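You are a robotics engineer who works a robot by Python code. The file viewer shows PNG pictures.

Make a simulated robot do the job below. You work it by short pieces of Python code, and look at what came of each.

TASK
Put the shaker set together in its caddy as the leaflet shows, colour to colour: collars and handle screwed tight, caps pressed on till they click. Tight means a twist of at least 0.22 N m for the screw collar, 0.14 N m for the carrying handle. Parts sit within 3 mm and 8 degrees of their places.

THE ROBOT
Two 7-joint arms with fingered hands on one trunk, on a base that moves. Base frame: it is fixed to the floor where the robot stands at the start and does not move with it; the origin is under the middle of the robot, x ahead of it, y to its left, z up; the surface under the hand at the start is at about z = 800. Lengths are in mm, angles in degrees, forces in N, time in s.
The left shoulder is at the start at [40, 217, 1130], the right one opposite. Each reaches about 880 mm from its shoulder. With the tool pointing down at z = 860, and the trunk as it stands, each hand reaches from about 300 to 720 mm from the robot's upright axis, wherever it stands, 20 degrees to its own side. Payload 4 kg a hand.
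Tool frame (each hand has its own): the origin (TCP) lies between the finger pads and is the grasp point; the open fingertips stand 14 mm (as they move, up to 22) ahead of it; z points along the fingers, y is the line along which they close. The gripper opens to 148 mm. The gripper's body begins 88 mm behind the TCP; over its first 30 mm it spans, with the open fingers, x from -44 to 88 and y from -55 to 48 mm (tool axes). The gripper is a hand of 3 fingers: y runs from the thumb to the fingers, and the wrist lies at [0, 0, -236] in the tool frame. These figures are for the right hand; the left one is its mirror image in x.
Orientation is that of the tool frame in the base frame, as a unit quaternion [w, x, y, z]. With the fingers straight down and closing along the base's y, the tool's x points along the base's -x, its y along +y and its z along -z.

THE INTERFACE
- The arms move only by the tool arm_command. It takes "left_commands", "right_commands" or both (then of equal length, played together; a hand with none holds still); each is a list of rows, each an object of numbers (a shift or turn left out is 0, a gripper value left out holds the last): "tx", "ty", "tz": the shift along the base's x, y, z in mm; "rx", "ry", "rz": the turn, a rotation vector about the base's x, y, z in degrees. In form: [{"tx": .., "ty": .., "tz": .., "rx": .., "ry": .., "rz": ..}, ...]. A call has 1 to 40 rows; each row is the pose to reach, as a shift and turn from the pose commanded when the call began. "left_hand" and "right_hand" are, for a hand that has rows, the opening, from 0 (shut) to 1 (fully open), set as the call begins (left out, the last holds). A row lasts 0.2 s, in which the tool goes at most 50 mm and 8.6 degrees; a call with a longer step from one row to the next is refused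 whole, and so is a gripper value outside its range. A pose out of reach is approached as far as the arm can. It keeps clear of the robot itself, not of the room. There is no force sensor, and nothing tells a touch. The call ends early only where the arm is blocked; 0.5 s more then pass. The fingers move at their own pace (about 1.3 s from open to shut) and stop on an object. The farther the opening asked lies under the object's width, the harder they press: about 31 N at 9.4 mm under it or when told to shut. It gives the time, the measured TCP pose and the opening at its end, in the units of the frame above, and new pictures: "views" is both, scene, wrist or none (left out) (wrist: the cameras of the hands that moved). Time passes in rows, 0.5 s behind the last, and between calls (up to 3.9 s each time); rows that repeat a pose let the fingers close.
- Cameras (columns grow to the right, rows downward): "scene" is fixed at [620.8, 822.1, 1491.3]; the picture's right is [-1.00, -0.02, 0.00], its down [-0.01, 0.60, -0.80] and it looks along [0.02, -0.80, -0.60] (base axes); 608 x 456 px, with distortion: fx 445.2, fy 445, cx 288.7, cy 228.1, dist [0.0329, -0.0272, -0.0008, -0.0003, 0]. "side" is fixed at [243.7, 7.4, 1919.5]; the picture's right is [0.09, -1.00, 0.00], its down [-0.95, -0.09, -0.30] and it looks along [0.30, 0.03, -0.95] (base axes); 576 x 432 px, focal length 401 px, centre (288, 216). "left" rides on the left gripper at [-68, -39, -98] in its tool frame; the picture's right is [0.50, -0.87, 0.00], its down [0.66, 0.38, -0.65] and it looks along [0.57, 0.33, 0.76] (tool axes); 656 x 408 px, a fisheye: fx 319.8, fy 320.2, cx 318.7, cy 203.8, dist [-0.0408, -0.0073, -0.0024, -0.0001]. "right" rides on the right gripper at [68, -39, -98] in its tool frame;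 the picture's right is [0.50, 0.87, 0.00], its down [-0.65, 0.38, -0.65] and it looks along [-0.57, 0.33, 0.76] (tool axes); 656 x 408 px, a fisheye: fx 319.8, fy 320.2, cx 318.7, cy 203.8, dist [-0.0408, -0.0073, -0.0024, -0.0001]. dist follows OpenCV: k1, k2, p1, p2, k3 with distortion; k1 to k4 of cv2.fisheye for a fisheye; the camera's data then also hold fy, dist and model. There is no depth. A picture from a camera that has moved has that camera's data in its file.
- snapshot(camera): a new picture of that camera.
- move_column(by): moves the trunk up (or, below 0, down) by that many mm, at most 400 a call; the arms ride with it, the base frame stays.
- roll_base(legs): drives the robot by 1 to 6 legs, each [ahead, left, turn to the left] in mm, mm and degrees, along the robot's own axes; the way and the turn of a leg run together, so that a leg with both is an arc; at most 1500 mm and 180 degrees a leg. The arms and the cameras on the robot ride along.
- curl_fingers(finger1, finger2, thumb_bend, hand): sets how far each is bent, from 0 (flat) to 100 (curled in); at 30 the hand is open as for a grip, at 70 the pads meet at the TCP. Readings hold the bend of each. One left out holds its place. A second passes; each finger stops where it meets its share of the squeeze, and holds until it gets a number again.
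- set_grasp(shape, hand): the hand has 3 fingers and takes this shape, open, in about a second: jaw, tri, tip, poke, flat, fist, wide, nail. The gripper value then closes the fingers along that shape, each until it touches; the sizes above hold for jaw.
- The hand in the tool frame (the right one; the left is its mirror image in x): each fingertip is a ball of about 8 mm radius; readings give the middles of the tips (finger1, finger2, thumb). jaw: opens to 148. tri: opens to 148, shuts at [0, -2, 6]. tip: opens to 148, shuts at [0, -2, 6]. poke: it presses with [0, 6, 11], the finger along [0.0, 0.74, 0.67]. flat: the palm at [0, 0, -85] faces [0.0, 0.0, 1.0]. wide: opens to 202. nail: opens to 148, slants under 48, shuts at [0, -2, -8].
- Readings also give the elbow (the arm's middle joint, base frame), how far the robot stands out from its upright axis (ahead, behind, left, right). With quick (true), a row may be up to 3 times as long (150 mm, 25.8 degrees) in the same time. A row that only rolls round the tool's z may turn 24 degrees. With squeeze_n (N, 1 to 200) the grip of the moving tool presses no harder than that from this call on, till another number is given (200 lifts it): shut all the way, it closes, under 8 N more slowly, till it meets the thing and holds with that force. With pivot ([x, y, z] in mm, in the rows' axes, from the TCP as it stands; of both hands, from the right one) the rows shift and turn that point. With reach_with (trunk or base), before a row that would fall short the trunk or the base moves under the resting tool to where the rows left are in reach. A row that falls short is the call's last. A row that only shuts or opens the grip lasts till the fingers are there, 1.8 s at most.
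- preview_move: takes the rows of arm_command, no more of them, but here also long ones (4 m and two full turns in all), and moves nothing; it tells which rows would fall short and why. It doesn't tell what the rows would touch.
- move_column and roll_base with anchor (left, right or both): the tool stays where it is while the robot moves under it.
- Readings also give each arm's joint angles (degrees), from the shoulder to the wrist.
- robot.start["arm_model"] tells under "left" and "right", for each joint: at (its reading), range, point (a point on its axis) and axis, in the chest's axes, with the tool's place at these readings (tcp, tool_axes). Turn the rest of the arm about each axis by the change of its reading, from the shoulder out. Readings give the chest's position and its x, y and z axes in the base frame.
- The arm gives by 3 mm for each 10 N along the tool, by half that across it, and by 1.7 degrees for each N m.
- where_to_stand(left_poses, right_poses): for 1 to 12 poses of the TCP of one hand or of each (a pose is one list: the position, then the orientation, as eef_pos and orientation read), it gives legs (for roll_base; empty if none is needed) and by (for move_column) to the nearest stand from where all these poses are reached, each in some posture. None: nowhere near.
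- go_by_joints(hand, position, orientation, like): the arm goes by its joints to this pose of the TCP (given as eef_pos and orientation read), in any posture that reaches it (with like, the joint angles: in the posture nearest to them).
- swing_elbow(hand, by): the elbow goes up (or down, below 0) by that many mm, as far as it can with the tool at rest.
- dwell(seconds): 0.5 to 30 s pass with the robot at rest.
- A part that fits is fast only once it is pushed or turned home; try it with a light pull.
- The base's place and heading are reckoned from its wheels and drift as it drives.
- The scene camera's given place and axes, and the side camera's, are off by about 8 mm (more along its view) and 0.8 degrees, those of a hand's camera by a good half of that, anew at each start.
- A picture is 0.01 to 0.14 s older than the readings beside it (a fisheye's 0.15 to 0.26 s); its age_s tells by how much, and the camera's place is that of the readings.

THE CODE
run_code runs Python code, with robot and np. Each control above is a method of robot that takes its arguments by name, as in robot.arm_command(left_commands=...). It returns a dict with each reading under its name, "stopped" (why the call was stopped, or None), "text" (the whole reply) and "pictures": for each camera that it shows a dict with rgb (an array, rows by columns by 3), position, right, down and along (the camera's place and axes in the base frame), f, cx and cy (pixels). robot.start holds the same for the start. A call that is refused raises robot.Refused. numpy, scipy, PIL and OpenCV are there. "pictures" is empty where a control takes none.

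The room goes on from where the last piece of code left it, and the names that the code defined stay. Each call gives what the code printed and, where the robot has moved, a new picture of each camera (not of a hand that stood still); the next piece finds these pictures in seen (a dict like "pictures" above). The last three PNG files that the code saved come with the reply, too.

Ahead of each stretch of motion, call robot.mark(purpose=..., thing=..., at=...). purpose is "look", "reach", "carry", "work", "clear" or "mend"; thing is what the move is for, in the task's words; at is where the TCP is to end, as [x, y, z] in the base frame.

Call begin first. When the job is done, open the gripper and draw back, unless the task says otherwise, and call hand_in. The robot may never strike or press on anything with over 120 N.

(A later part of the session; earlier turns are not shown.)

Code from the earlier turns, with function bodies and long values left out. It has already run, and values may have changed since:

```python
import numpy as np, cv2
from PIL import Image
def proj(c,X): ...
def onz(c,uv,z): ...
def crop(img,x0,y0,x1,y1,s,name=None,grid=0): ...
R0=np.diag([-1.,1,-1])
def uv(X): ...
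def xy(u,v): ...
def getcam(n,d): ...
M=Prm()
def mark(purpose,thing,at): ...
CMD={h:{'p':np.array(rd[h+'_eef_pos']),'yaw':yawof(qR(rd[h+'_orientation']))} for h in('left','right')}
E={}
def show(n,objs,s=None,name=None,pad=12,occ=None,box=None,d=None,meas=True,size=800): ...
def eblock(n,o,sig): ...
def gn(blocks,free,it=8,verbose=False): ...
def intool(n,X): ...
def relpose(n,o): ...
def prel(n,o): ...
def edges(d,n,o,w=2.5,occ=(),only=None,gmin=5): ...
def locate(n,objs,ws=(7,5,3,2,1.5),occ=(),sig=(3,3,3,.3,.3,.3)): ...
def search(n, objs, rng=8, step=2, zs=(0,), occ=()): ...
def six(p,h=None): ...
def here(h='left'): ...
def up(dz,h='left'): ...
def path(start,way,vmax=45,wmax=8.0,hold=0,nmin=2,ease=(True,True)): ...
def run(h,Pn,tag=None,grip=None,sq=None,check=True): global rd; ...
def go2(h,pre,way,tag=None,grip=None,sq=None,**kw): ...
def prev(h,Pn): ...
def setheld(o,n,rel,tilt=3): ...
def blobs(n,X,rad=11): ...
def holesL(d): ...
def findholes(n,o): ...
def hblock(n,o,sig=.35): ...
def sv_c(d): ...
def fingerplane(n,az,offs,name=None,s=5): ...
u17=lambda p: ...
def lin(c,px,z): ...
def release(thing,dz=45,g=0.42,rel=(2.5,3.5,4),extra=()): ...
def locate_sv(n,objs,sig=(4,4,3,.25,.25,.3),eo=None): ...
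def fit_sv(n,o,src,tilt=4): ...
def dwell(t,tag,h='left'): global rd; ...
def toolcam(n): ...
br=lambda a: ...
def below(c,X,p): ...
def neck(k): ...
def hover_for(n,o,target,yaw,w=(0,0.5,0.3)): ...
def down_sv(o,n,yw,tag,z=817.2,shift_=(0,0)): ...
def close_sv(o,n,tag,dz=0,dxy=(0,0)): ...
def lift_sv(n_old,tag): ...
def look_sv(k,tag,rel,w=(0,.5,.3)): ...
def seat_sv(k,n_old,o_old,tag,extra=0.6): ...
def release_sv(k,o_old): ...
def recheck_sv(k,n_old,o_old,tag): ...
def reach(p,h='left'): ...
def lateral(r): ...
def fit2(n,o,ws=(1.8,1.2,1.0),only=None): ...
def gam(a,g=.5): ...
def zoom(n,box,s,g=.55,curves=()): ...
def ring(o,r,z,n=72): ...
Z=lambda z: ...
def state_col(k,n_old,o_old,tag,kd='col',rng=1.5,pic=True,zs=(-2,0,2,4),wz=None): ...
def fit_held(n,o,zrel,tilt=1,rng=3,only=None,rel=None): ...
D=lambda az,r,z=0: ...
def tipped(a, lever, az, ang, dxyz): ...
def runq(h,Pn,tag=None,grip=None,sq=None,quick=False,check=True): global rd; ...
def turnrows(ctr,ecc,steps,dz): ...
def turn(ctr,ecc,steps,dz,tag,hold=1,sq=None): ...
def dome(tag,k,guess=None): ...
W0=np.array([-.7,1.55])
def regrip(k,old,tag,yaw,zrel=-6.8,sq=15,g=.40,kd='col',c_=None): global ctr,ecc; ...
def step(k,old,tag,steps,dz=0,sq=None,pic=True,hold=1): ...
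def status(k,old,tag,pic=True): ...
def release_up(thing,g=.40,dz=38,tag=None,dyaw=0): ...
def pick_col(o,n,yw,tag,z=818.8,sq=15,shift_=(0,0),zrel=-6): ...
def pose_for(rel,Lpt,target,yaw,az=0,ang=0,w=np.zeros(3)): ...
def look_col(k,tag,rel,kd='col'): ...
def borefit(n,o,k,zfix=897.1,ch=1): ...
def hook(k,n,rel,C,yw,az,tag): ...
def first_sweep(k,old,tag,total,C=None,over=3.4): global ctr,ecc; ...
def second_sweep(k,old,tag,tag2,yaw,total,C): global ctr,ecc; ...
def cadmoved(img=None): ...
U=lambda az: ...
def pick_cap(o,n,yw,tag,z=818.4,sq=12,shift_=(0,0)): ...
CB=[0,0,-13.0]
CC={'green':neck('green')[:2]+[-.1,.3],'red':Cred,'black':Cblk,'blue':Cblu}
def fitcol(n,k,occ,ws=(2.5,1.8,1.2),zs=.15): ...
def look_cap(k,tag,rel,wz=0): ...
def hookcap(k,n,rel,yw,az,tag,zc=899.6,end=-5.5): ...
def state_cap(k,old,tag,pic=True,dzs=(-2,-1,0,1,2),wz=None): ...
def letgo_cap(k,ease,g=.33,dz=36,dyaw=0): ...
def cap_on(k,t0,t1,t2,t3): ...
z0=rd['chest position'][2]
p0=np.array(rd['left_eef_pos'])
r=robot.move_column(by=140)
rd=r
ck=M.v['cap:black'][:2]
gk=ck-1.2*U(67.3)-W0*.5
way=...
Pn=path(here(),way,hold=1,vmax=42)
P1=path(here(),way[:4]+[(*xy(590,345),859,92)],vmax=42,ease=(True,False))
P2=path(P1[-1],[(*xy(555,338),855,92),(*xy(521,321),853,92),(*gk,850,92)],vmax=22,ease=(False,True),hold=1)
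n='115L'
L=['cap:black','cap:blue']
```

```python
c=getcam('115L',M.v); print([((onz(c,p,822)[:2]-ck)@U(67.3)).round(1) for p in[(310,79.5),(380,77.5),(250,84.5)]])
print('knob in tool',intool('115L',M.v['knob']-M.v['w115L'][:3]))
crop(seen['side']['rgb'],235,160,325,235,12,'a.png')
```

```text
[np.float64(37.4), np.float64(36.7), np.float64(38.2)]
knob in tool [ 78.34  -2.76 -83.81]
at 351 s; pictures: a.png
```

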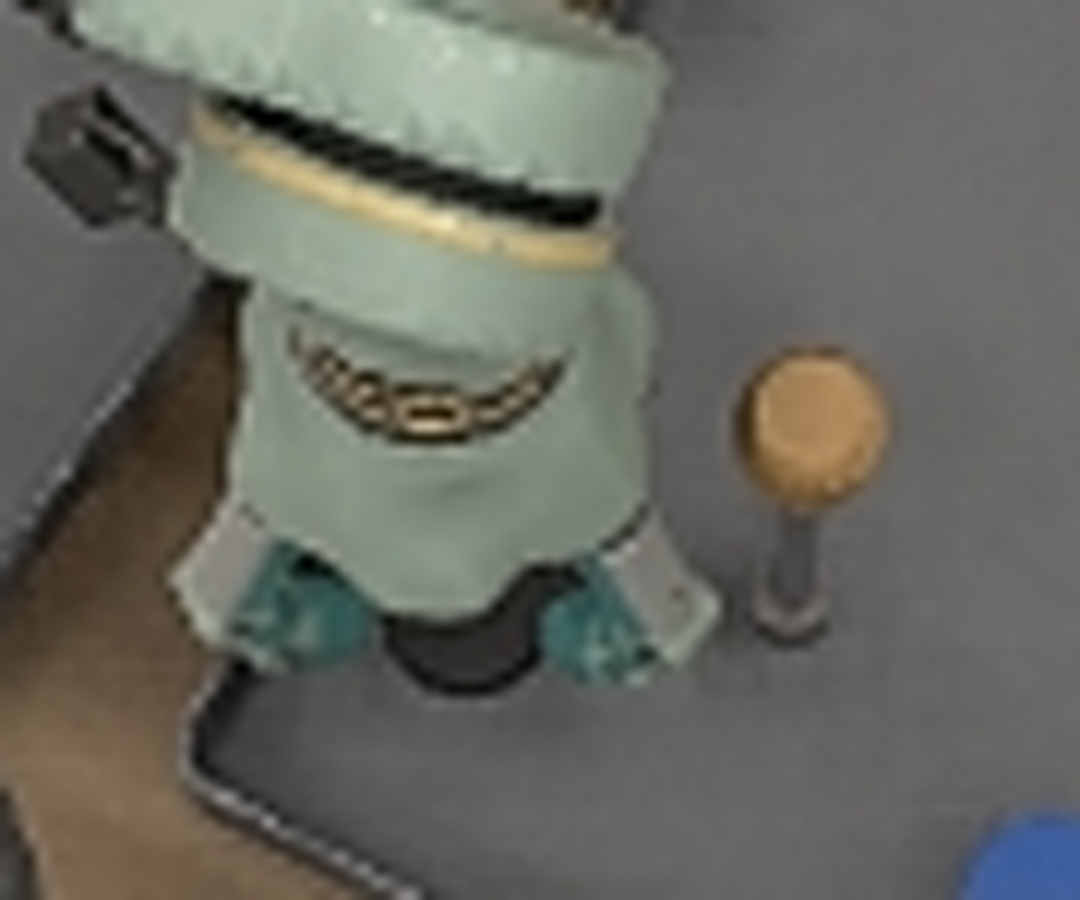

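```python
pick_cap('cap:black','115L',92,'116',z=818.4)
rel=relpose('116L','cap:h116'); assert abs(rel[1][2]-1.6)<2 and np.abs(rel[0][:2,2]).max()<.05
YW=55; AZ=YW-30
hv=pose_for(rel,CB,np.r_[CC['black']+D(AZ,1.5)[:2],899.4+15],YW,AZ,7,np.r_[W0,0]); print(hv); a=here()
P1=path(a,[(a[0]+1,a[1]+2,845,92),(*xy(524,324),856,92),(*xy(557,339),858,92),(*xy(592,345),863,92)],vmax=24,ease=(True,False))
way=[(*xy(636,335),880,91),(*xy(668,255),925,86),(*xy(660,90),950,76),(*xy(610,-110),952,63,hv[4]*.4,hv[5]*.4),np.r_[hv[0]+4,hv[1]+8,hv[2]+14,YW,hv[4:]],hv]
P2=path(P1[-1],way,vmax=42,ease=(False,True),hold=2); Pn=np.vstack([P1,P2])
for p in Pn: print(p[:4].round(0),round(np.hypot(*(p[:2]-M.v['knob'][:2]))),end=';')
print(prev('left',Pn))
```

```text
t 352.3 stop None cmd [588.57  79.47 817.26  92.     0.     0.  ] err [1.83 1.43 2.94] rot err [-0.16  0.16  0.11] gap 47.9
   q [66.0, 79.2, -119.8, 134.9, -155.4, 69.3, 114.0] tips [[-28.0, 15.5, 6.0], [27.9, 15.2, 6.1], [0.1, -32.6, 5.6]] elbow [722.6, 270.2, 1220.0]
t 353.4 stop None cmd [588.57  79.47 817.26  92.     0.     0.  ] err [1.53 2.03 1.74] rot err [-0.08  0.08  0.11] gap 39.7
   q [65.9, 79.2, -119.8, 134.8, -155.5, 69.2, 114.0] tips [[-22.7, 14.4, 4.9], [23.1, 13.1, 4.8], [-0.1, -26.9, 5.3]] elbow [721.5, 269.0, 1215.0]
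fit 116L cap:h116 [590.13  82.3  816.43  92.22   1.23   0.02] sd [0.16 0.21 0.34 0.05 0.51 0.65] n 41 mad 0.23
in tool [-0.39 -0.15  1.97] axis [ 1.25  0.04 -0.  ] yaw 0.01
(array([-0.19, -0.12]), np.float64(26.782465916896495), np.float64(5.0))
[ 438.44 -444.46  929.31   55.     -3.95    7.09]
[589.  80. 827.  92.] 76;[592.  84. 849.  92.] 80;[610.  97. 856.  92.] 93;[633.  98. 857.  92.] 100;[657.  97. 859.  92.] 110;[679.  90. 863.  92.] 119;[713.  71. 876.  91.] 134;[716.  37. 896.  90.] 123;[715.   1. 916.  87.] 118;[713. -37. 929.  85.] 123;[701. -75. 938.  83.] 131;[ 682. -110.  944.   80.] 143;[ 660. -144.  948.   78.] 162;[ 639. -179.  950.   75.] 188;[ 617. -213.  951.   73.] 218;[ 593. -246.  951.   70.] 250;[ 567. -278.  952.   68.] 283;[ 542. -309.  952.   65.] 318;[ 517. -341.  952.   63.] 355;[ 491. -373.  951.   60.] 392;[ 465. -404.  949.   57.] 429;[ 442. -437.  943.   55.] 468;[ 438. -444.  929.   55.] 476;[ 438. -444.  929.   55.] 476;[ 438. -444.  929.   55.] 476;every row is in reach
at 353 s; pictures: scene, left, side, a.png
```

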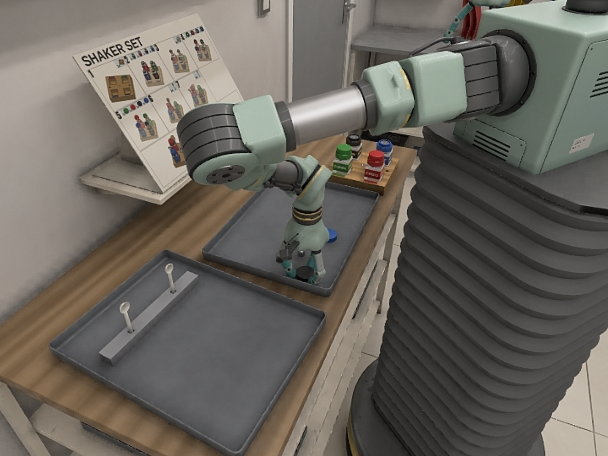

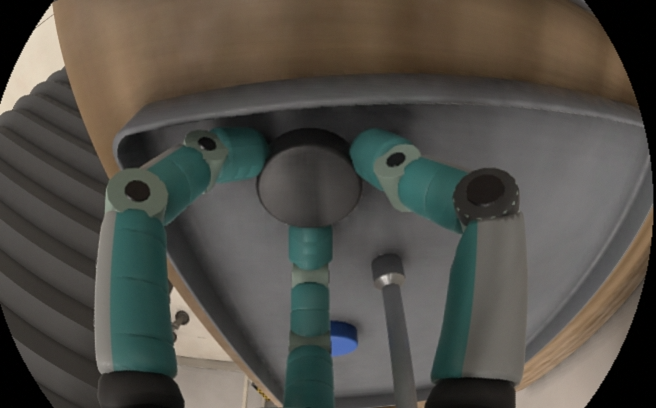

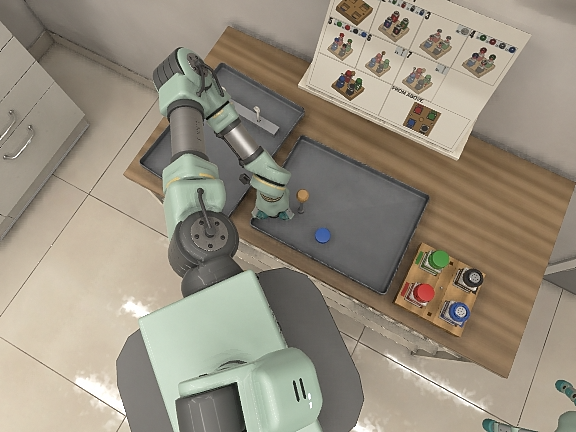

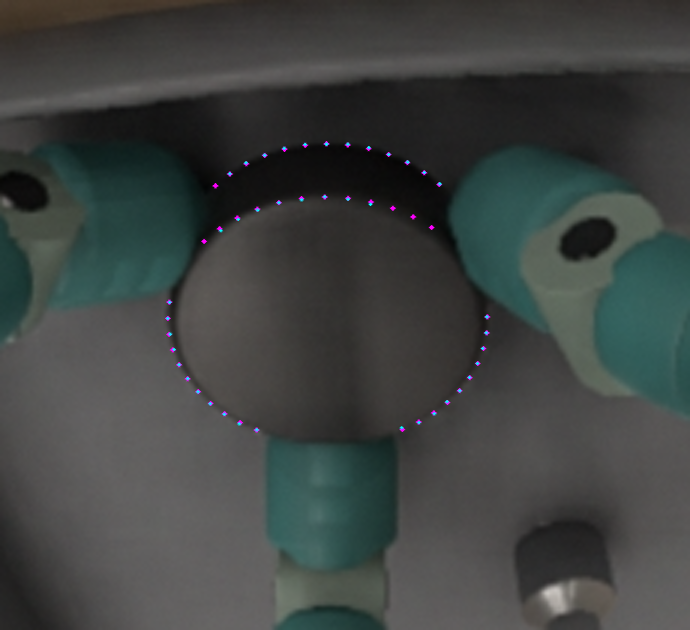

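```python
mark('carry','black cap',hv-Z(22))
run('left',Pn,'117')
rel=look_cap('black','117',(R0.T,rel[1]))
```

```text
t 359.8 stop None cmd [ 438.44 -444.46  929.31   55.     -3.95    7.09] err [0.16 0.86 1.39] rot err [-0.16  0.08  0.09] gap 39.0
   q [82.5, 3.1, -96.4, 54.5, -112.6, 87.2, 50.9] tips [[-23.0, 13.8, 4.3], [21.8, 13.1, 6.2], [-0.1, -26.9, 5.3]] elbow [541.1, -157.0, 1217.1]
fit 117L cap:h117 [ 438.55 -443.12  927.12   55.23   -3.66    7.72] sd [0.27 0.18 0.43 0.05 1.14 1.4 ] n 32 mad 0.08
in tool [-0.57 -0.92  2.08] axis [-0.12 -0.68 -0.  ] yaw 0.27
in tool [-0.62 -0.88  1.97] axis [-0.   -0.09 -0.  ] yaw 0.24
w117L [-0.2   1.77  0.7  -0.02 -0.17  0.27] [0.26 0.28 0.35 0.14 0.15 0.08]
col:Pblack [ 0.05  0.01 12.77] sd [0.15 0.13 0.15] n 27 mad 0.21
cap bottom - collar top [ 2.8   0.79 15.75] tilt [-3.97  6.97]
at 360 s; pictures: scene, left, side, a.png
```

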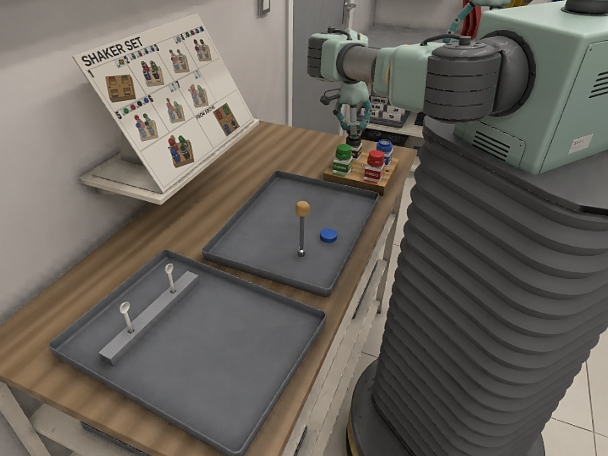

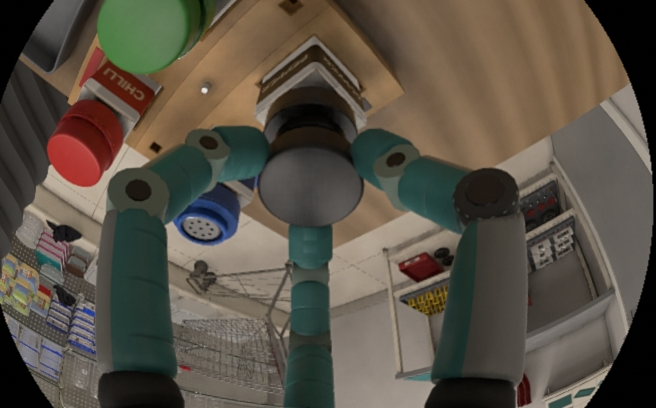

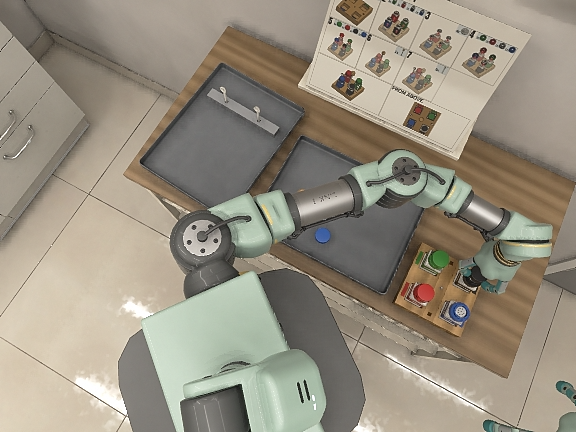

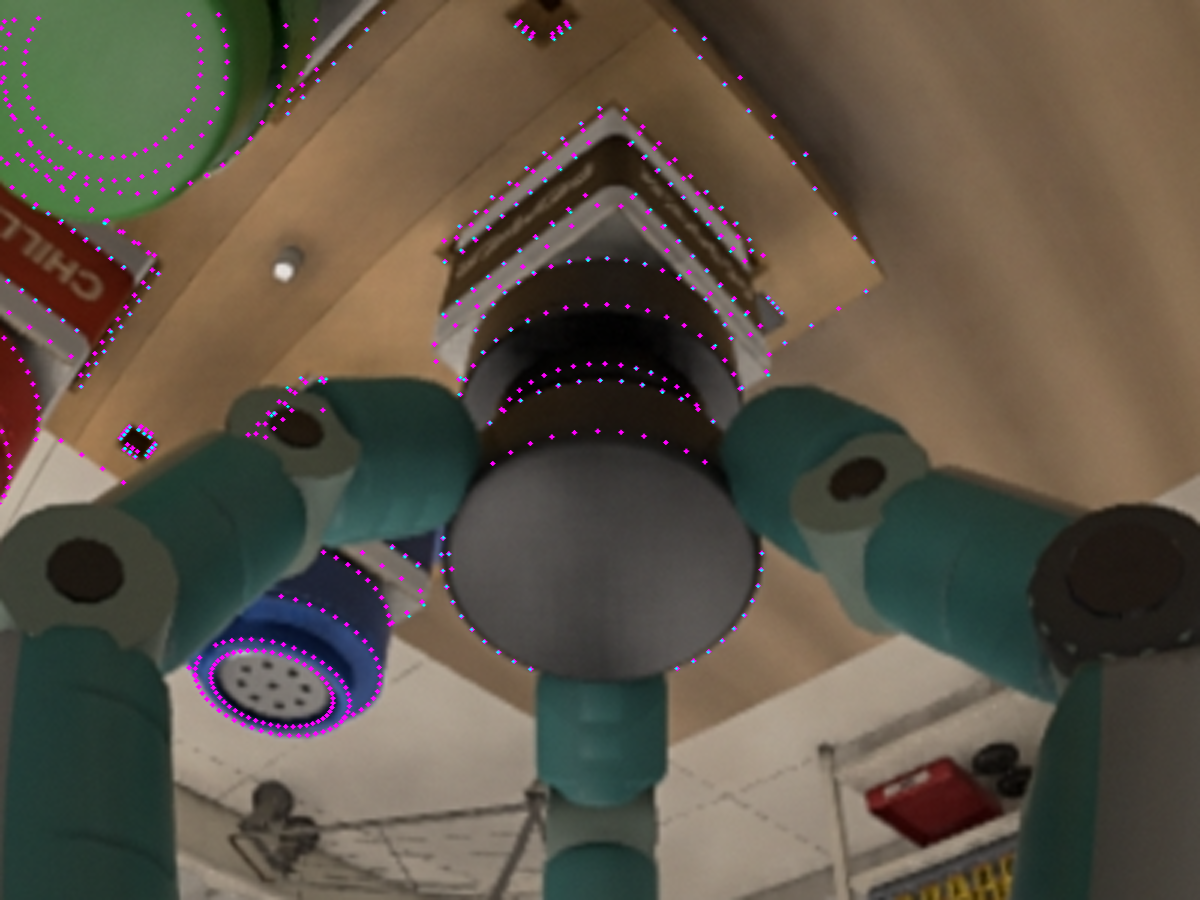

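```python
cap_on('black','117','118','119','120')
```

```text
t 362.6 stop None cmd [ 433.82 -446.28  908.37   55.      0.      0.  ] err [ 0.28  1.38 -0.17] rot err [0.15 0.21 0.18] gap 39.0
   q [82.2, -4.6, -101.9, 44.6, -114.6, 91.1, 48.2] tips [[-23.0, 13.8, 4.3], [22.8, 12.5, 6.5], [-0.1, -26.9, 5.3]] elbow [500.1, -177.1, 1209.6]
fit 118L cap:h118 [ 433.58 -445.28  905.67   55.74    0.74   -1.5 ] sd [0.5  0.22 0.6  0.05 0.79 0.82] n 26 mad 0.14
in tool [ 0.66 -0.4   2.53] axis [ 1.38  0.66 -0.  ] yaw 0.48
w118L [ 0.47  0.94  0.82  0.5  -0.32  0.28] [0.33 0.2  0.33 0.14 0.25 0.07]
cap top - collar top [-0.43 -1.58  7.36] tilt [ 1.26 -1.65] jar [ 0.11 -0.64  0.07 -2.37  0.09  0.16] (array([-0.48, -0.32]), np.float64(26.579967093382287), np.float64(5.366666666666667))
t 363.8 stop None cmd [ 434.08 -445.34  896.92   55.      0.      0.  ] err [0.92 0.24 9.88] rot err [-0.31  0.1   0.18] gap 39.6
   q [81.6, -4.8, -101.8, 43.7, -114.7, 90.4, 48.1] tips [[-22.2, 12.3, 4.7], [21.7, 12.4, 4.7], [0.0, -25.1, 4.4]] elbow [495.8, -175.6, 1206.1]
fit 119L cap:h119 [ 433.17 -444.79  905.45   55.78   -0.77   -1.61] sd [0.48 0.21 0.62 0.05 0.63 0.71] n 31 mad 0.20
in tool [1.13 0.9  1.34] axis [-0.31  1.78 -0.  ] yaw 0.5
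w119L [-0.31  0.36  8.24  0.24 -0.3   0.32] [0.31 0.19 0.32 0.14 0.25 0.07]
cap top - collar top [-2.3  -0.88  4.51] tilt [-1.02 -1.59] jar [ 0.07 -0.21 -0.13 -2.05  0.07  0.06] (array([-0.22,  0.06]), np.float64(25.15797549939262), np.float64(4.6000000000000005))
t 364.9 stop None cmd [ 434.08 -445.34  910.16   55.      0.      0.  ] err [ 2.12  0.64 -0.36] rot err [-0.    0.26  0.18] gap 39.3
   q [82.3, -4.1, -101.9, 45.7, -114.6, 91.0, 49.0] tips [[-22.2, 12.3, 4.7], [21.7, 12.4, 4.7], [0.0, -25.1, 4.4]] elbow [503.9, -173.1, 1213.0]
fit 120L cap:h120 [ 433.72 -445.56  909.07   55.83    0.87   -0.9 ] sd [0.44 0.22 0.54 0.05 0.72 0.8 ] n 27 mad 0.10
in tool [ 0.51 -0.29  0.72] axis [ 0.86  0.14 -0.  ] yaw 0.52
w120L [-0.72  1.12 -0.8   0.42 -0.33  0.36] [0.36 0.2  0.32 0.14 0.27 0.08]
cap top - collar top [-1.38 -0.3   9.33] tilt [ 1.06 -0.93] jar [-0.21  0.26  3.24 -1.23  0.02 -0.06] (array([-0.22,  0.06]), np.float64(25.15797549939262), np.float64(4.6000000000000005))
collar moved in the picture by [ 0.38 -0.57]
at 365 s; pictures: scene, left, side, a.png
```

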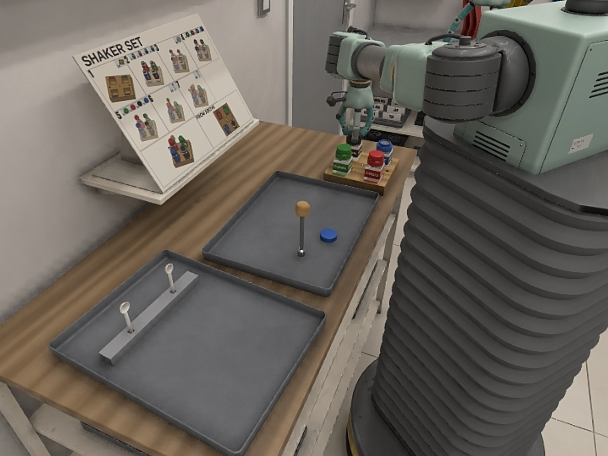

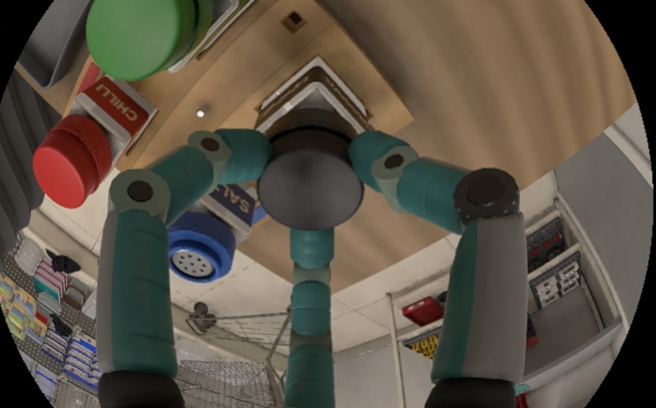

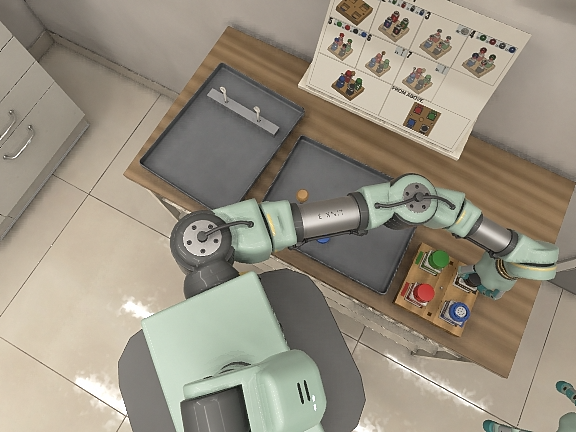

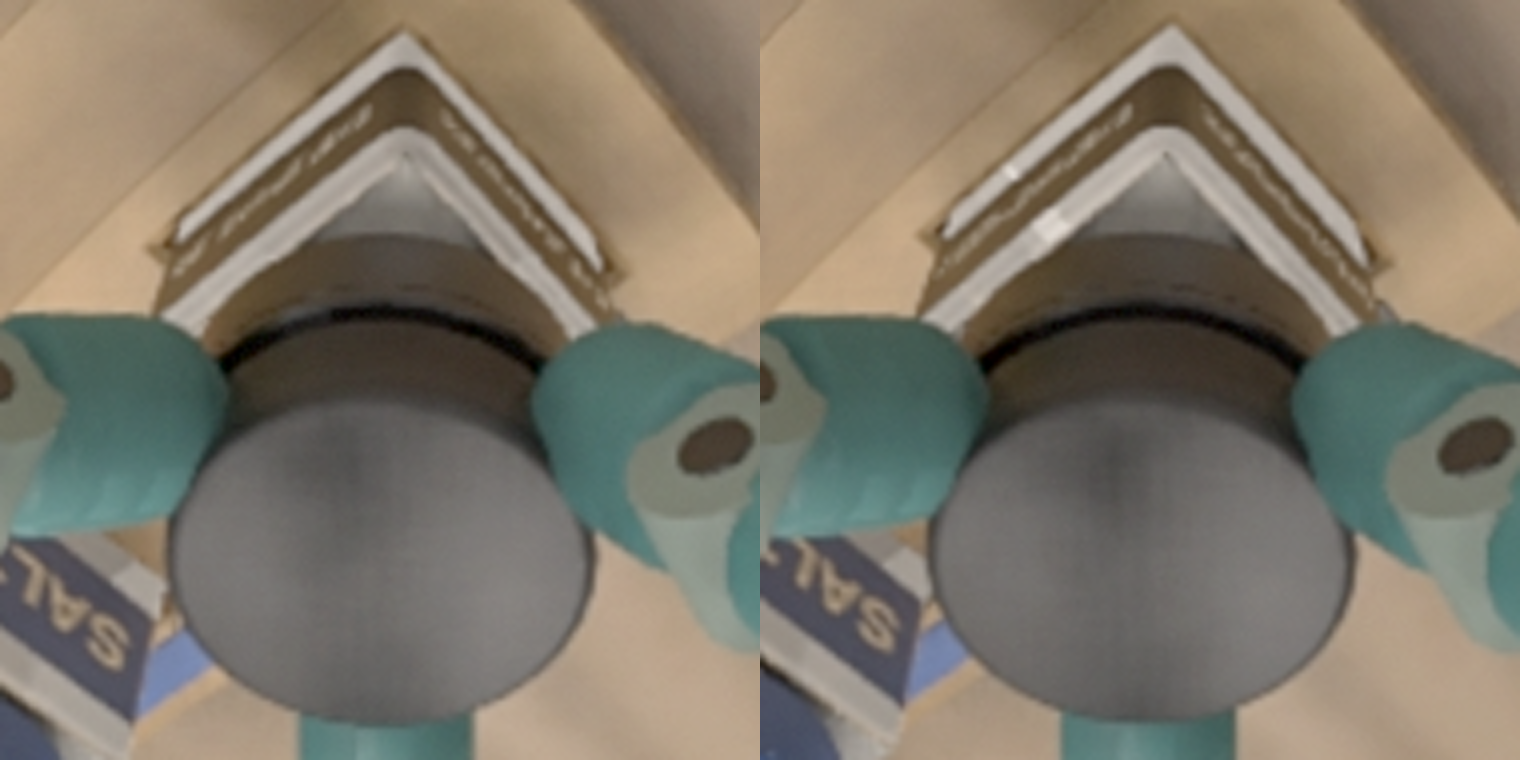

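```python
def setback(k,dyaw=0,g=.33):
    run('left',[up(-3),up(-6.5)])
    b=up(40); b[3]+=dyaw; mark('clear',k+' cap',b)
    go2('left',[up(1.5),up(2.5),up(4)],[b],grip=g,vmax=22)
    M.add('cap:P'+k,np.r_[M.v['col:P'+k][:2],M.v['col:P'+k][2]+5.9,0,0,0],[1,1,1,.05,.2,.2])
setback('black',-10)
cb=M.v['cap:blue'][:2]; gb=cb-[.8,2.2]; a=here()
way=[(a[0]+18,a[1]+70,948,32),(gb[0]-18,gb[1]-110,925,-8),(gb[0]-4,gb[1]-25,880,-22),(*gb,850,-28)]
Pn=path(here(),way,hold=1,wmax=8.3,vmax=42)
for p in Pn: print(p[:4].round(0),round(np.hypot(*(p[:2]-M.v['knob'][:2]))),end=';')
mark('reach','blue cap',(*gb,818.5))
run('left',Pn,'121')
n='121L'; M.v['w'+n][:3]=[.8,2.2,0.5]; L=['cap:blue']
search(n,L,6,1); locate(n,L,ws=(3,2,1.5),sig=(4,4,1,.2,.2,.2)); prel(n,'cap:blue')
show(n,L,box=(0,0,656,408),s=2,name='a.png'); print(proj(getcam(n,M.v),np.array([M.v['knob'],M.v['foot']]))*2)
```

```text
t 365.7 stop None cmd [ 434.08 -445.34  903.66   55.      0.      0.  ] err [1.92 1.64 2.14] rot err [-0.    0.26  0.18] gap 39.5
   q [81.9, -4.3, -101.9, 45.1, -114.6, 90.5, 48.8] tips [[-22.2, 12.3, 4.7], [21.7, 12.4, 4.7], [0.0, -25.1, 4.4]] elbow [499.7, -174.2, 1211.2]
t 367.5 stop None cmd [ 434.08 -445.34  943.66   45.      0.      0.  ] err [3.62 0.44 1.44] rot err [-0.19  0.17  0.18] gap 49.0
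   q [86.3, -2.9, -102.3, 49.0, -112.9, 93.3, 39.5] tips [[-28.2, 16.5, 6.7], [27.0, 15.5, 7.0], [-0.4, -32.2, 6.2]] elbow [514.1, -172.2, 1239.2]
[ 438. -430.  945.   42.] 463;[ 447. -393.  948.   35.] 424;[ 458. -355.  948.   28.] 385;[ 469. -318.  946.   21.] 347;[ 481. -281.  942.   13.] 308;[ 492. -244.  938.    5.] 270;[ 502. -207.  931.   -2.] 231;[ 511. -170.  924.   -9.] 194;[ 517. -134.  910.  -15.] 160;[ 522. -102.  889.  -20.] 130;[527. -74. 863. -26.] 105;[528. -65. 850. -28.] 97;[528. -65. 850. -28.] 97;t 371.3 stop None cmd [527.92 -64.77 850.   -28.     0.     0.  ] err [2.08 1.97 2.1 ] rot err [0.06 0.22 0.09] gap 47.6
   q [84.5, 50.0, -127.4, 131.9, -144.2, 74.3, 13.1] tips [[-28.2, 16.5, 6.7], [27.0, 15.5, 7.0], [-0.4, -32.2, 6.2]] elbow [729.5, 75.9, 1226.8]
w121L [0.55 3.44 1.2  0.04 0.03 0.  ] [0.21 0.26 0.46 0.2  0.2  0.2 ]
in tool [-0.83 -0.99 34.99] axis [ 0.04  0.02 -0.  ] yaw 28.0
[[135.02 753.07]
 [309.68 349.1 ]]
at 371 s; pictures: scene, left, side, a.png
```

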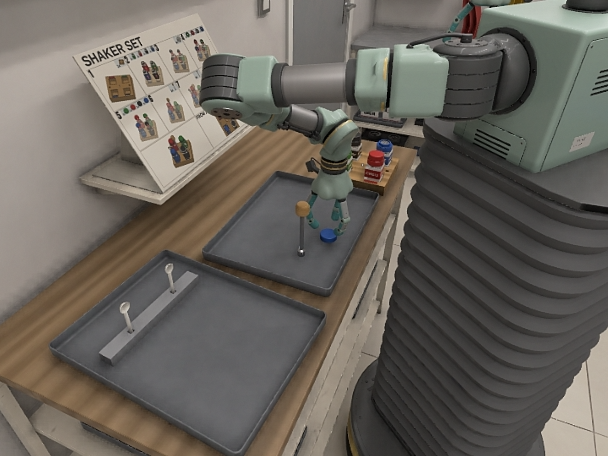

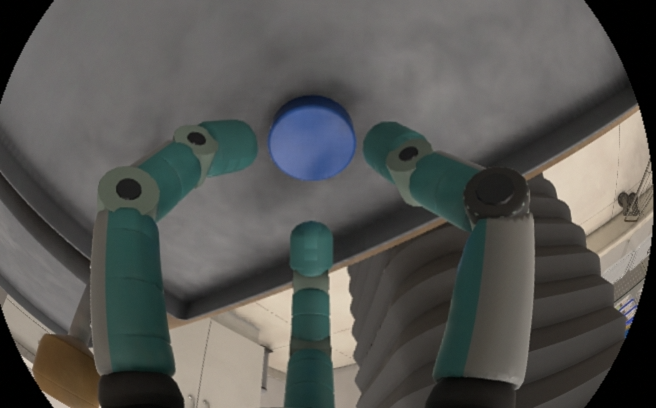

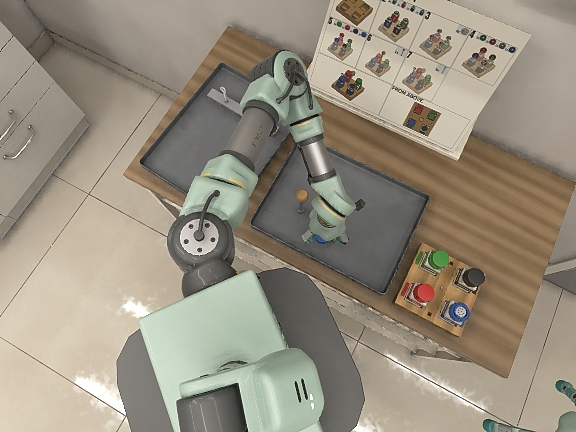

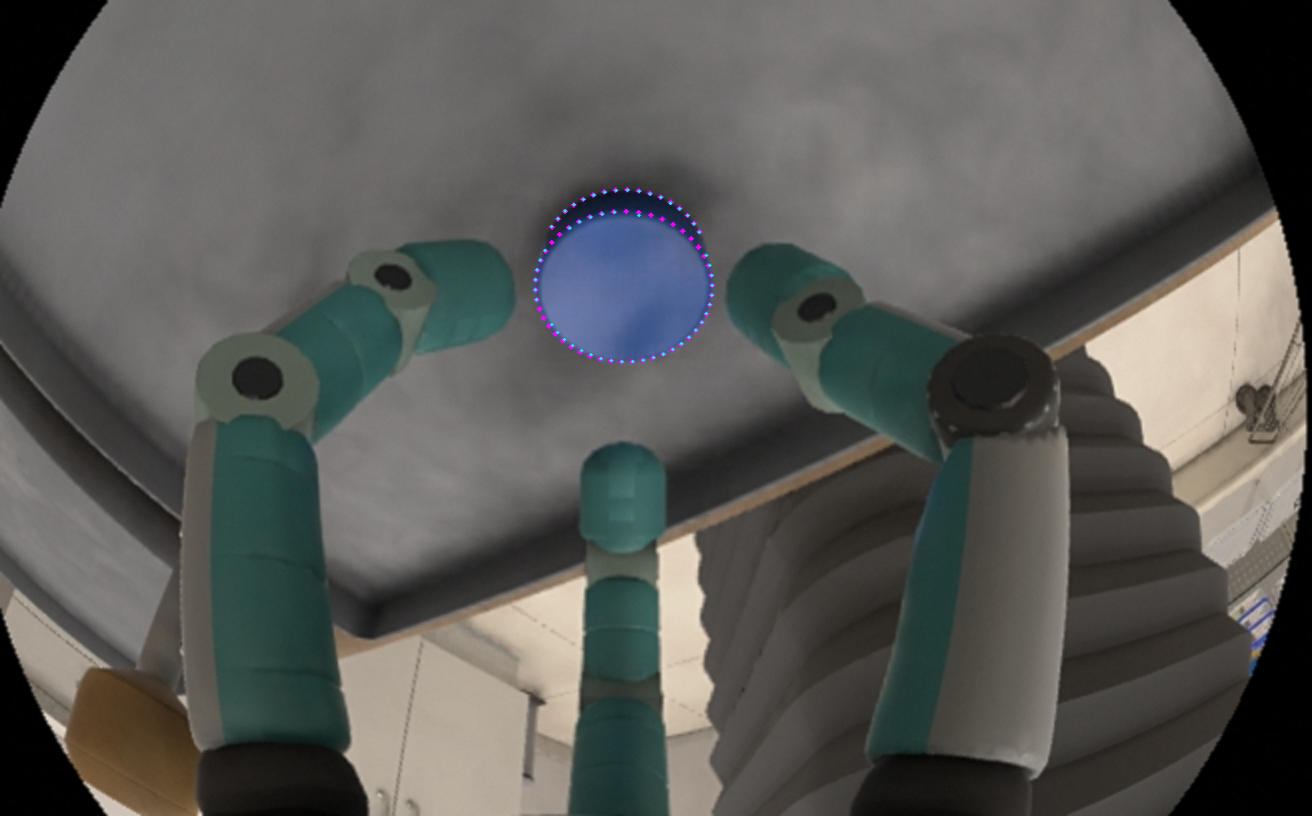

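```python
pick_cap('cap:blue','121L',-28,'122',z=818.4)
rel=relpose('122L','cap:h122'); assert abs(rel[1][2]-1.6)<2 and np.abs(rel[0][:2,2]).max()<.05
YW=35; AZ=YW-30
hv=pose_for(rel,CB,np.r_[CC['blue']+D(AZ,1.5)[:2],899.4+15],YW,AZ,7,np.r_[0,1.5,.8]); print(hv); a=here()
way=[(a[0]-1,a[1]-5,852,-25),(a[0]-25,a[1]-70,915,-12),(430,-265,950,12,hv[4]*.4,hv[5]*.4),np.r_[hv[0]+5,hv[1]+9,hv[2]+15,YW-2,hv[4:]],hv]
Pn=path(here(),way,vmax=40,hold=2,wmax=8.2)
for p in Pn: print(p[:4].round(0),end=';')
mark('carry','blue cap',hv-Z(22))
run('left',Pn,'123')
rel=look_cap('blue','123',(R0.T,rel[1]))
```

```text
t 372.6 stop None cmd [528.18 -66.01 817.2  -28.     0.     0.  ] err [-0.78  0.81  2.1 ] rot err [0.03 0.11 0.09] gap 48.0
   q [79.5, 48.4, -127.2, 127.6, -147.0, 71.9, 14.1] tips [[-28.2, 16.5, 6.7], [27.0, 15.5, 7.0], [-0.4, -32.2, 6.2]] elbow [723.0, 72.5, 1207.3]
t 373.6 stop None cmd [528.18 -66.01 817.2  -28.     0.     0.  ] err [1.72 0.91 0.5 ] rot err [-0.03 -0.11  0.12] gap 39.4
   q [79.5, 48.4, -127.2, 127.5, -147.1, 71.9, 14.0] tips [[-24.1, 13.6, 4.8], [22.6, 12.8, 4.6], [-0.1, -24.7, 5.5]] elbow [720.9, 71.6, 1204.6]
fit 122L cap:h122 [528.63 -61.39 814.26 -28.     0.93   0.5 ] sd [0.19 0.25 0.4  0.05 0.67 0.59] n 42 mad 0.30
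in tool [0.63 1.   4.15] axis [-0.84 -0.56 -0.  ] yaw 0.01
(array([-0.95,  1.44]), np.float64(26.149857572284613), np.float64(4.966666666666666))
Traceback (most recent call last):
  File "code182", line 2, in <module>
    rel=relpose('122L','cap:h122'); assert abs(rel[1][2]-1.6)<2 and np.abs(rel[0][:2,2]).max()<.05
                                           ^^^^^^^^^^^^^^^^^^^^^^^^^^^^^^^^^^^^^^^^^^^^^^^^^^^^^^^
AssertionError
at 374 s; pictures: scene, left, side, a.png
```

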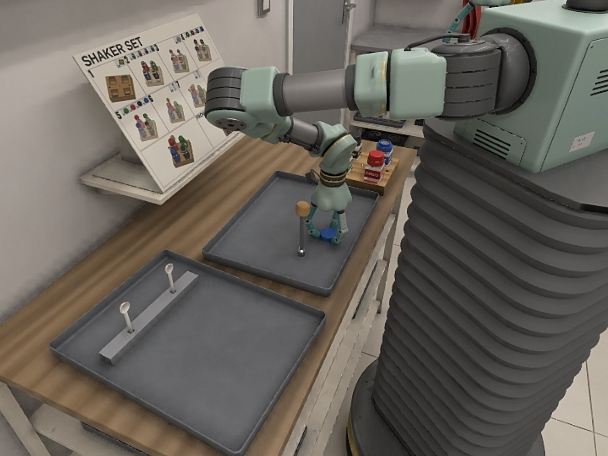

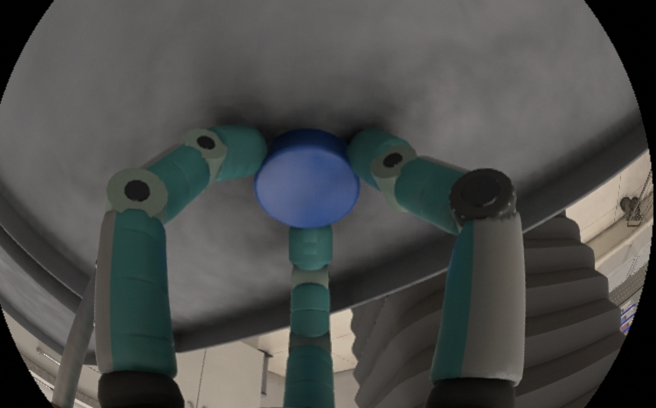

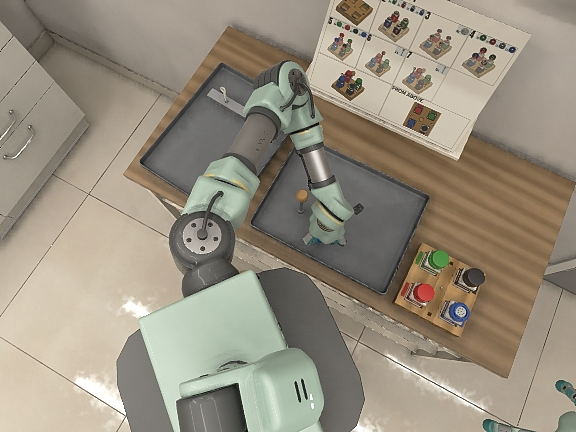

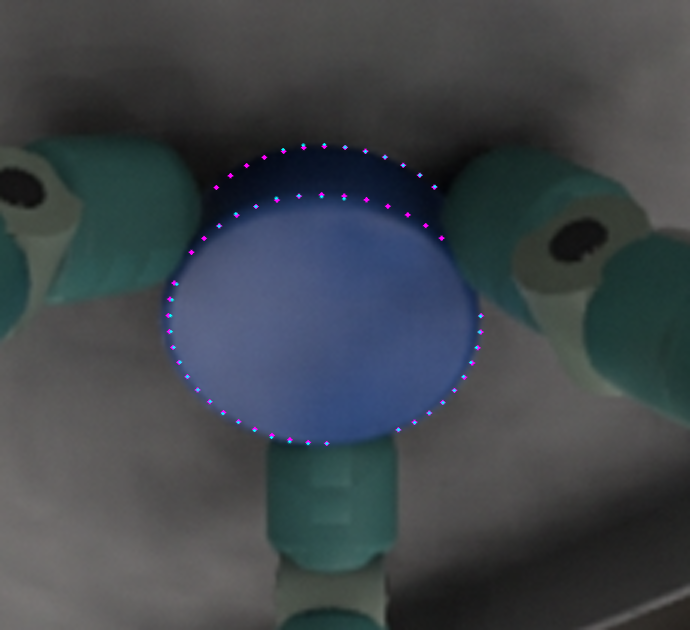

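```python
def refit_z(n,o,z,xy_,sz=.3):
    setheld(o,n,(R0.T,np.r_[xy_,z]),30); M.prior[o]=(M.v[o].copy(),np.array([1,1,sz,.05,.4,.4]))
    for w in(1.2,1.0): E[n,o]=edges(M.v,n,o,w,gmin=2.5); gn([eblock(n,o,.8)],[o],10)
    prel(n,o)
refit_z('122L','cap:h122',2.0,(-.9,.3))
Image.fromarray(zoom('122L',(245,115,375,240),7,.6,curves=[(ring('cap:h122',21.08,0),(255,0,255)),(ring('cap:h122',21.08,-13),(255,255,0))])).save('b.png')
rel=(R0.T,relpose('122L','cap:h122')[1])
YW=35; AZ=YW-30
hv=pose_for(rel,CB,np.r_[CC['blue']+D(AZ,1.5)[:2],899.4+15],YW,AZ,7,np.r_[0,1.5,.8]); print(hv); a=here()
way=[(a[0]-1,a[1]-5,852,-25),(a[0]-25,a[1]-70,915,-12),(430,-265,950,12,hv[4]*.4,hv[5]*.4),np.r_[hv[0]+5,hv[1]+9,hv[2]+15,YW-2,hv[4:]],hv]
Pn=path(here(),way,vmax=40,hold=2,wmax=8.2)
for p in Pn: print(p[:4].round(0),end=';')
mark('carry','blue cap',hv-Z(22))
run('left',Pn,'123')
rel=look_cap('blue','123',rel)
```

```text
in tool [-0.73  0.75  2.16] axis [ 0.13  0.09 -0.  ] yaw 0.01
[ 350.6  -408.52  928.68   35.     -0.61    6.97]
[528. -67. 833. -27.];[525. -79. 869. -23.];[ 515. -105.  896.  -18.];[ 503. -136.  915.  -12.];[ 487. -169.  929.   -6.];[ 468. -201.  940.    0.];[ 448. -233.  947.    6.];[ 429. -267.  950.   12.];[ 410. -301.  950.   18.];[ 391. -335.  949.   23.];[ 373. -368.  947.   28.];[ 354. -402.  942.   33.];[ 351. -409.  929.   35.];[ 351. -409.  929.   35.];[ 351. -409.  929.   35.];t 377.4 stop None cmd [ 350.6  -408.52  928.68   35.     -0.61    6.97] err [1.2  1.12 0.62] rot err [-0.15  0.   -0.01] gap 38.9
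   q [82.7, -0.1, -98.1, 67.0, -114.7, 88.8, 46.2] tips [[-23.3, 14.0, 5.5], [22.6, 12.8, 4.6], [-0.1, -24.7, 5.5]] elbow [525.5, -166.7, 1216.7]
fit 123L cap:h123 [ 349.9  -406.12  928.35   35.19    0.2     5.91] sd [0.32 0.15 0.38 0.05 0.84 0.75] n 45 mad 0.31
in tool [-0.52  0.68  0.31] axis [ 1.33 -0.06 -0.  ] yaw 0.23
in tool [-0.63  0.77  0.58] axis [-0.05  0.02 -0.  ] yaw 0.19
w123L [-1.02  2.25 -1.05 -0.07 -0.14  0.2 ] [0.29 0.26 0.35 0.15 0.16 0.12]
col:Pblue [ 0.37 -0.39 13.59] sd [0.13 0.12 0.15] n 34 mad 0.27
cap bottom - collar top [ 1.22  1.32 14.82] tilt [-0.76  6.86]
at 377 s; pictures: scene, left, side, b.png, a.png
```

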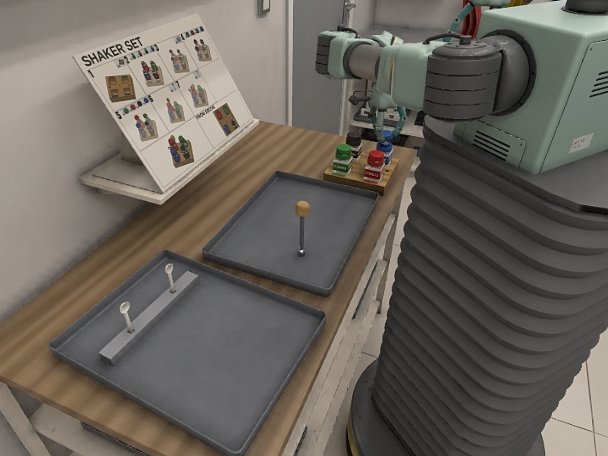

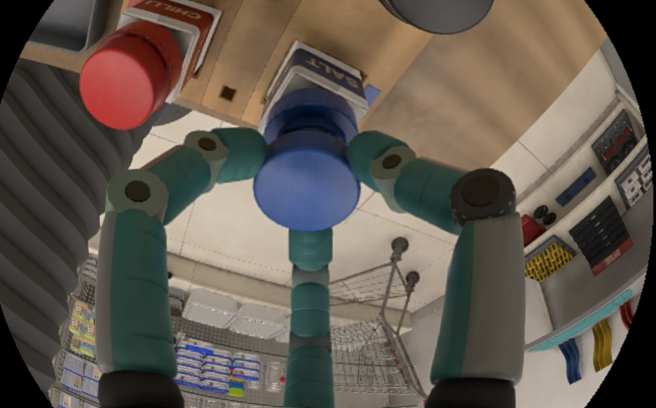

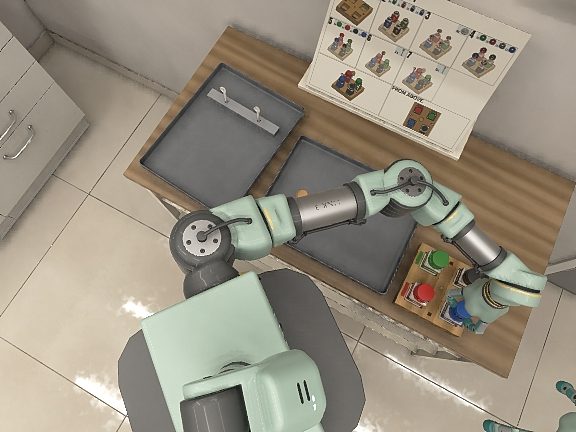

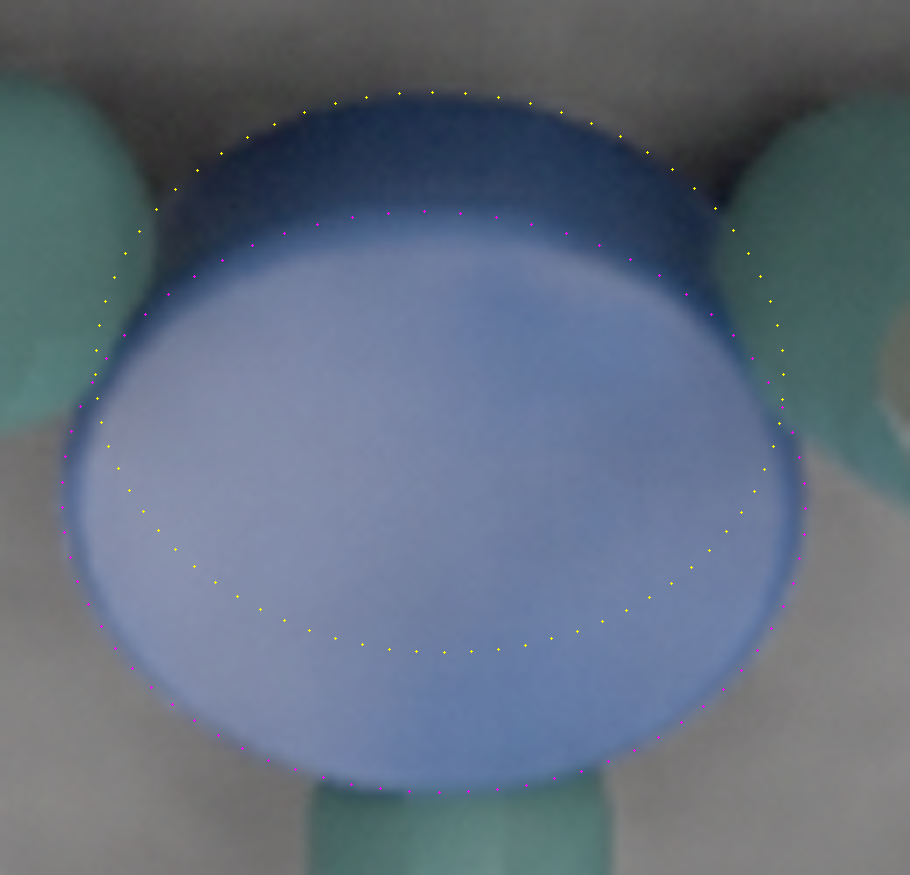

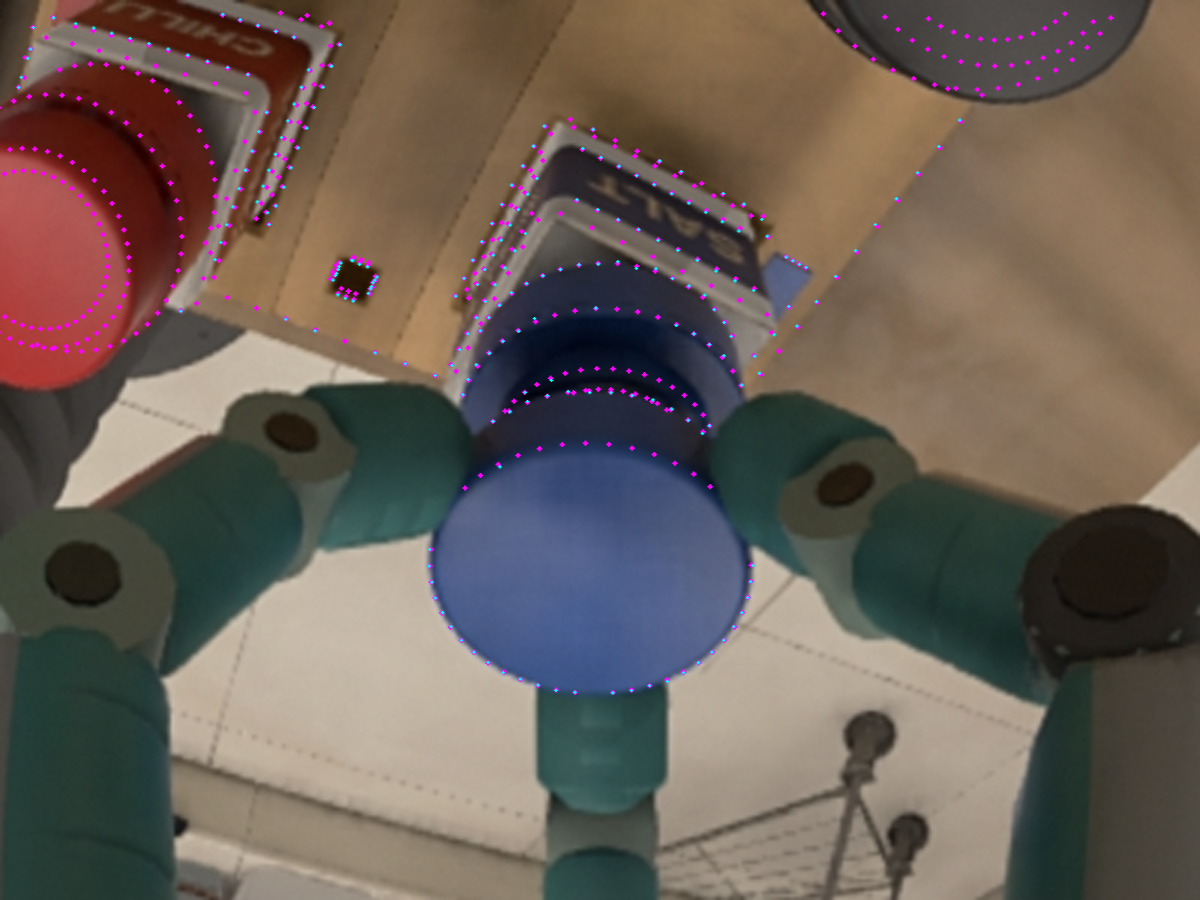

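```python
M.v['w123L'][:3]+=[.3,-.2,.3]
cap_on('blue','123','124','125','126')
```

```text
t 379.7 stop None cmd [ 347.45 -409.82  908.43   35.      0.      0.  ] err [ 0.75  2.82 -0.13] rot err [0.29 0.21 0.02] gap 38.9
   q [82.8, -5.0, -102.7, 63.4, -117.8, 90.4, 48.0] tips [[-23.3, 14.0, 5.5], [22.6, 12.8, 4.6], [-0.1, -24.7, 5.5]] elbow [495.9, -176.8, 1217.8]
fit 124L cap:h124 [ 346.04 -406.89  907.3    35.58    0.16   -0.81] sd [0.45 0.14 0.52 0.05 0.72 0.63] n 33 mad 0.20
in tool [0.05 1.12 1.  ] axis [ 0.67  0.2  -0.  ] yaw 0.38
w124L [-2.18  2.58 -0.37  0.11 -0.34  0.09] [0.34 0.37 0.31 0.25 0.24 0.12]
cap top - collar top [-2.22  0.43  7.75] tilt [ 0.34 -1.  ] jar [-0.03 -0.48  1.73 -1.49 -0.13 -0.06] (array([-0.67,  1.26]), np.float64(25.970125100196753), np.float64(5.2))
t 380.8 stop None cmd [ 348.78 -410.08  896.58   35.      0.      0.  ] err [-0.68  0.48  8.12] rot err [-0.18  0.18  0.02] gap 38.9
   q [82.1, -5.3, -102.9, 62.1, -117.9, 89.8, 47.5] tips [[-21.5, 14.1, 3.6], [22.7, 12.5, 4.0], [0.1, -23.7, 4.4]] elbow [489.9, -174.3, 1212.6]
fit 125L cap:h125 [ 345.05 -406.63  904.74   35.48    0.96   -0.54] sd [0.46 0.13 0.54 0.05 0.66 0.68] n 31 mad 0.11
in tool [ 0.77  1.59 -0.04] axis [ 0.65 -0.58 -0.  ] yaw 0.39
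w125L [-1.89  1.73  7.56  0.02 -0.41  0.14] [0.32 0.33 0.29 0.23 0.23 0.12]
cap top - collar top [-1.46 -0.71  4.87] tilt [ 0.87 -0.61] jar [-0.04 -0.73 -0.35 -0.22 -0.13 -0.02] (array([0.17, 1.41]), np.float64(25.11131767849563), np.float64(4.0))
t 381.9 stop None cmd [ 348.78 -410.08  909.14   35.      0.      0.  ] err [1.52 1.48 1.66] rot err [ 0.04  0.25 -0.09] gap 38.5
   q [82.9, -4.8, -102.8, 63.4, -117.7, 90.3, 47.9] tips [[-22.0, 14.3, 4.9], [22.3, 13.1, 5.5], [0.0, -22.5, 4.7]] elbow [497.7, -176.8, 1217.8]
fit 126L cap:h126 [ 345.67 -407.22  910.78   35.54    0.29   -0.99] sd [0.49 0.15 0.54 0.05 0.81 0.69] n 29 mad 0.12
in tool [0.35 1.63 0.01] axis [ 0.62  0.11 -0.  ] yaw 0.4
w126L [-0.89  2.41 -0.95  0.08 -0.54  0.15] [0.34 0.35 0.29 0.23 0.23 0.12]
cap top - collar top [-0.14  0.24  8.86] tilt [ 0.36 -1.12] jar [-0.18  0.02  0.63 -0.19 -0.15  0.12] (array([-0.16,  2.38]), np.float64(24.882978373213785), np.float64(5.033333333333334))
collar moved in the picture by [-0.07 -0.58]
at 382 s; pictures: scene, left, side, a.png
```

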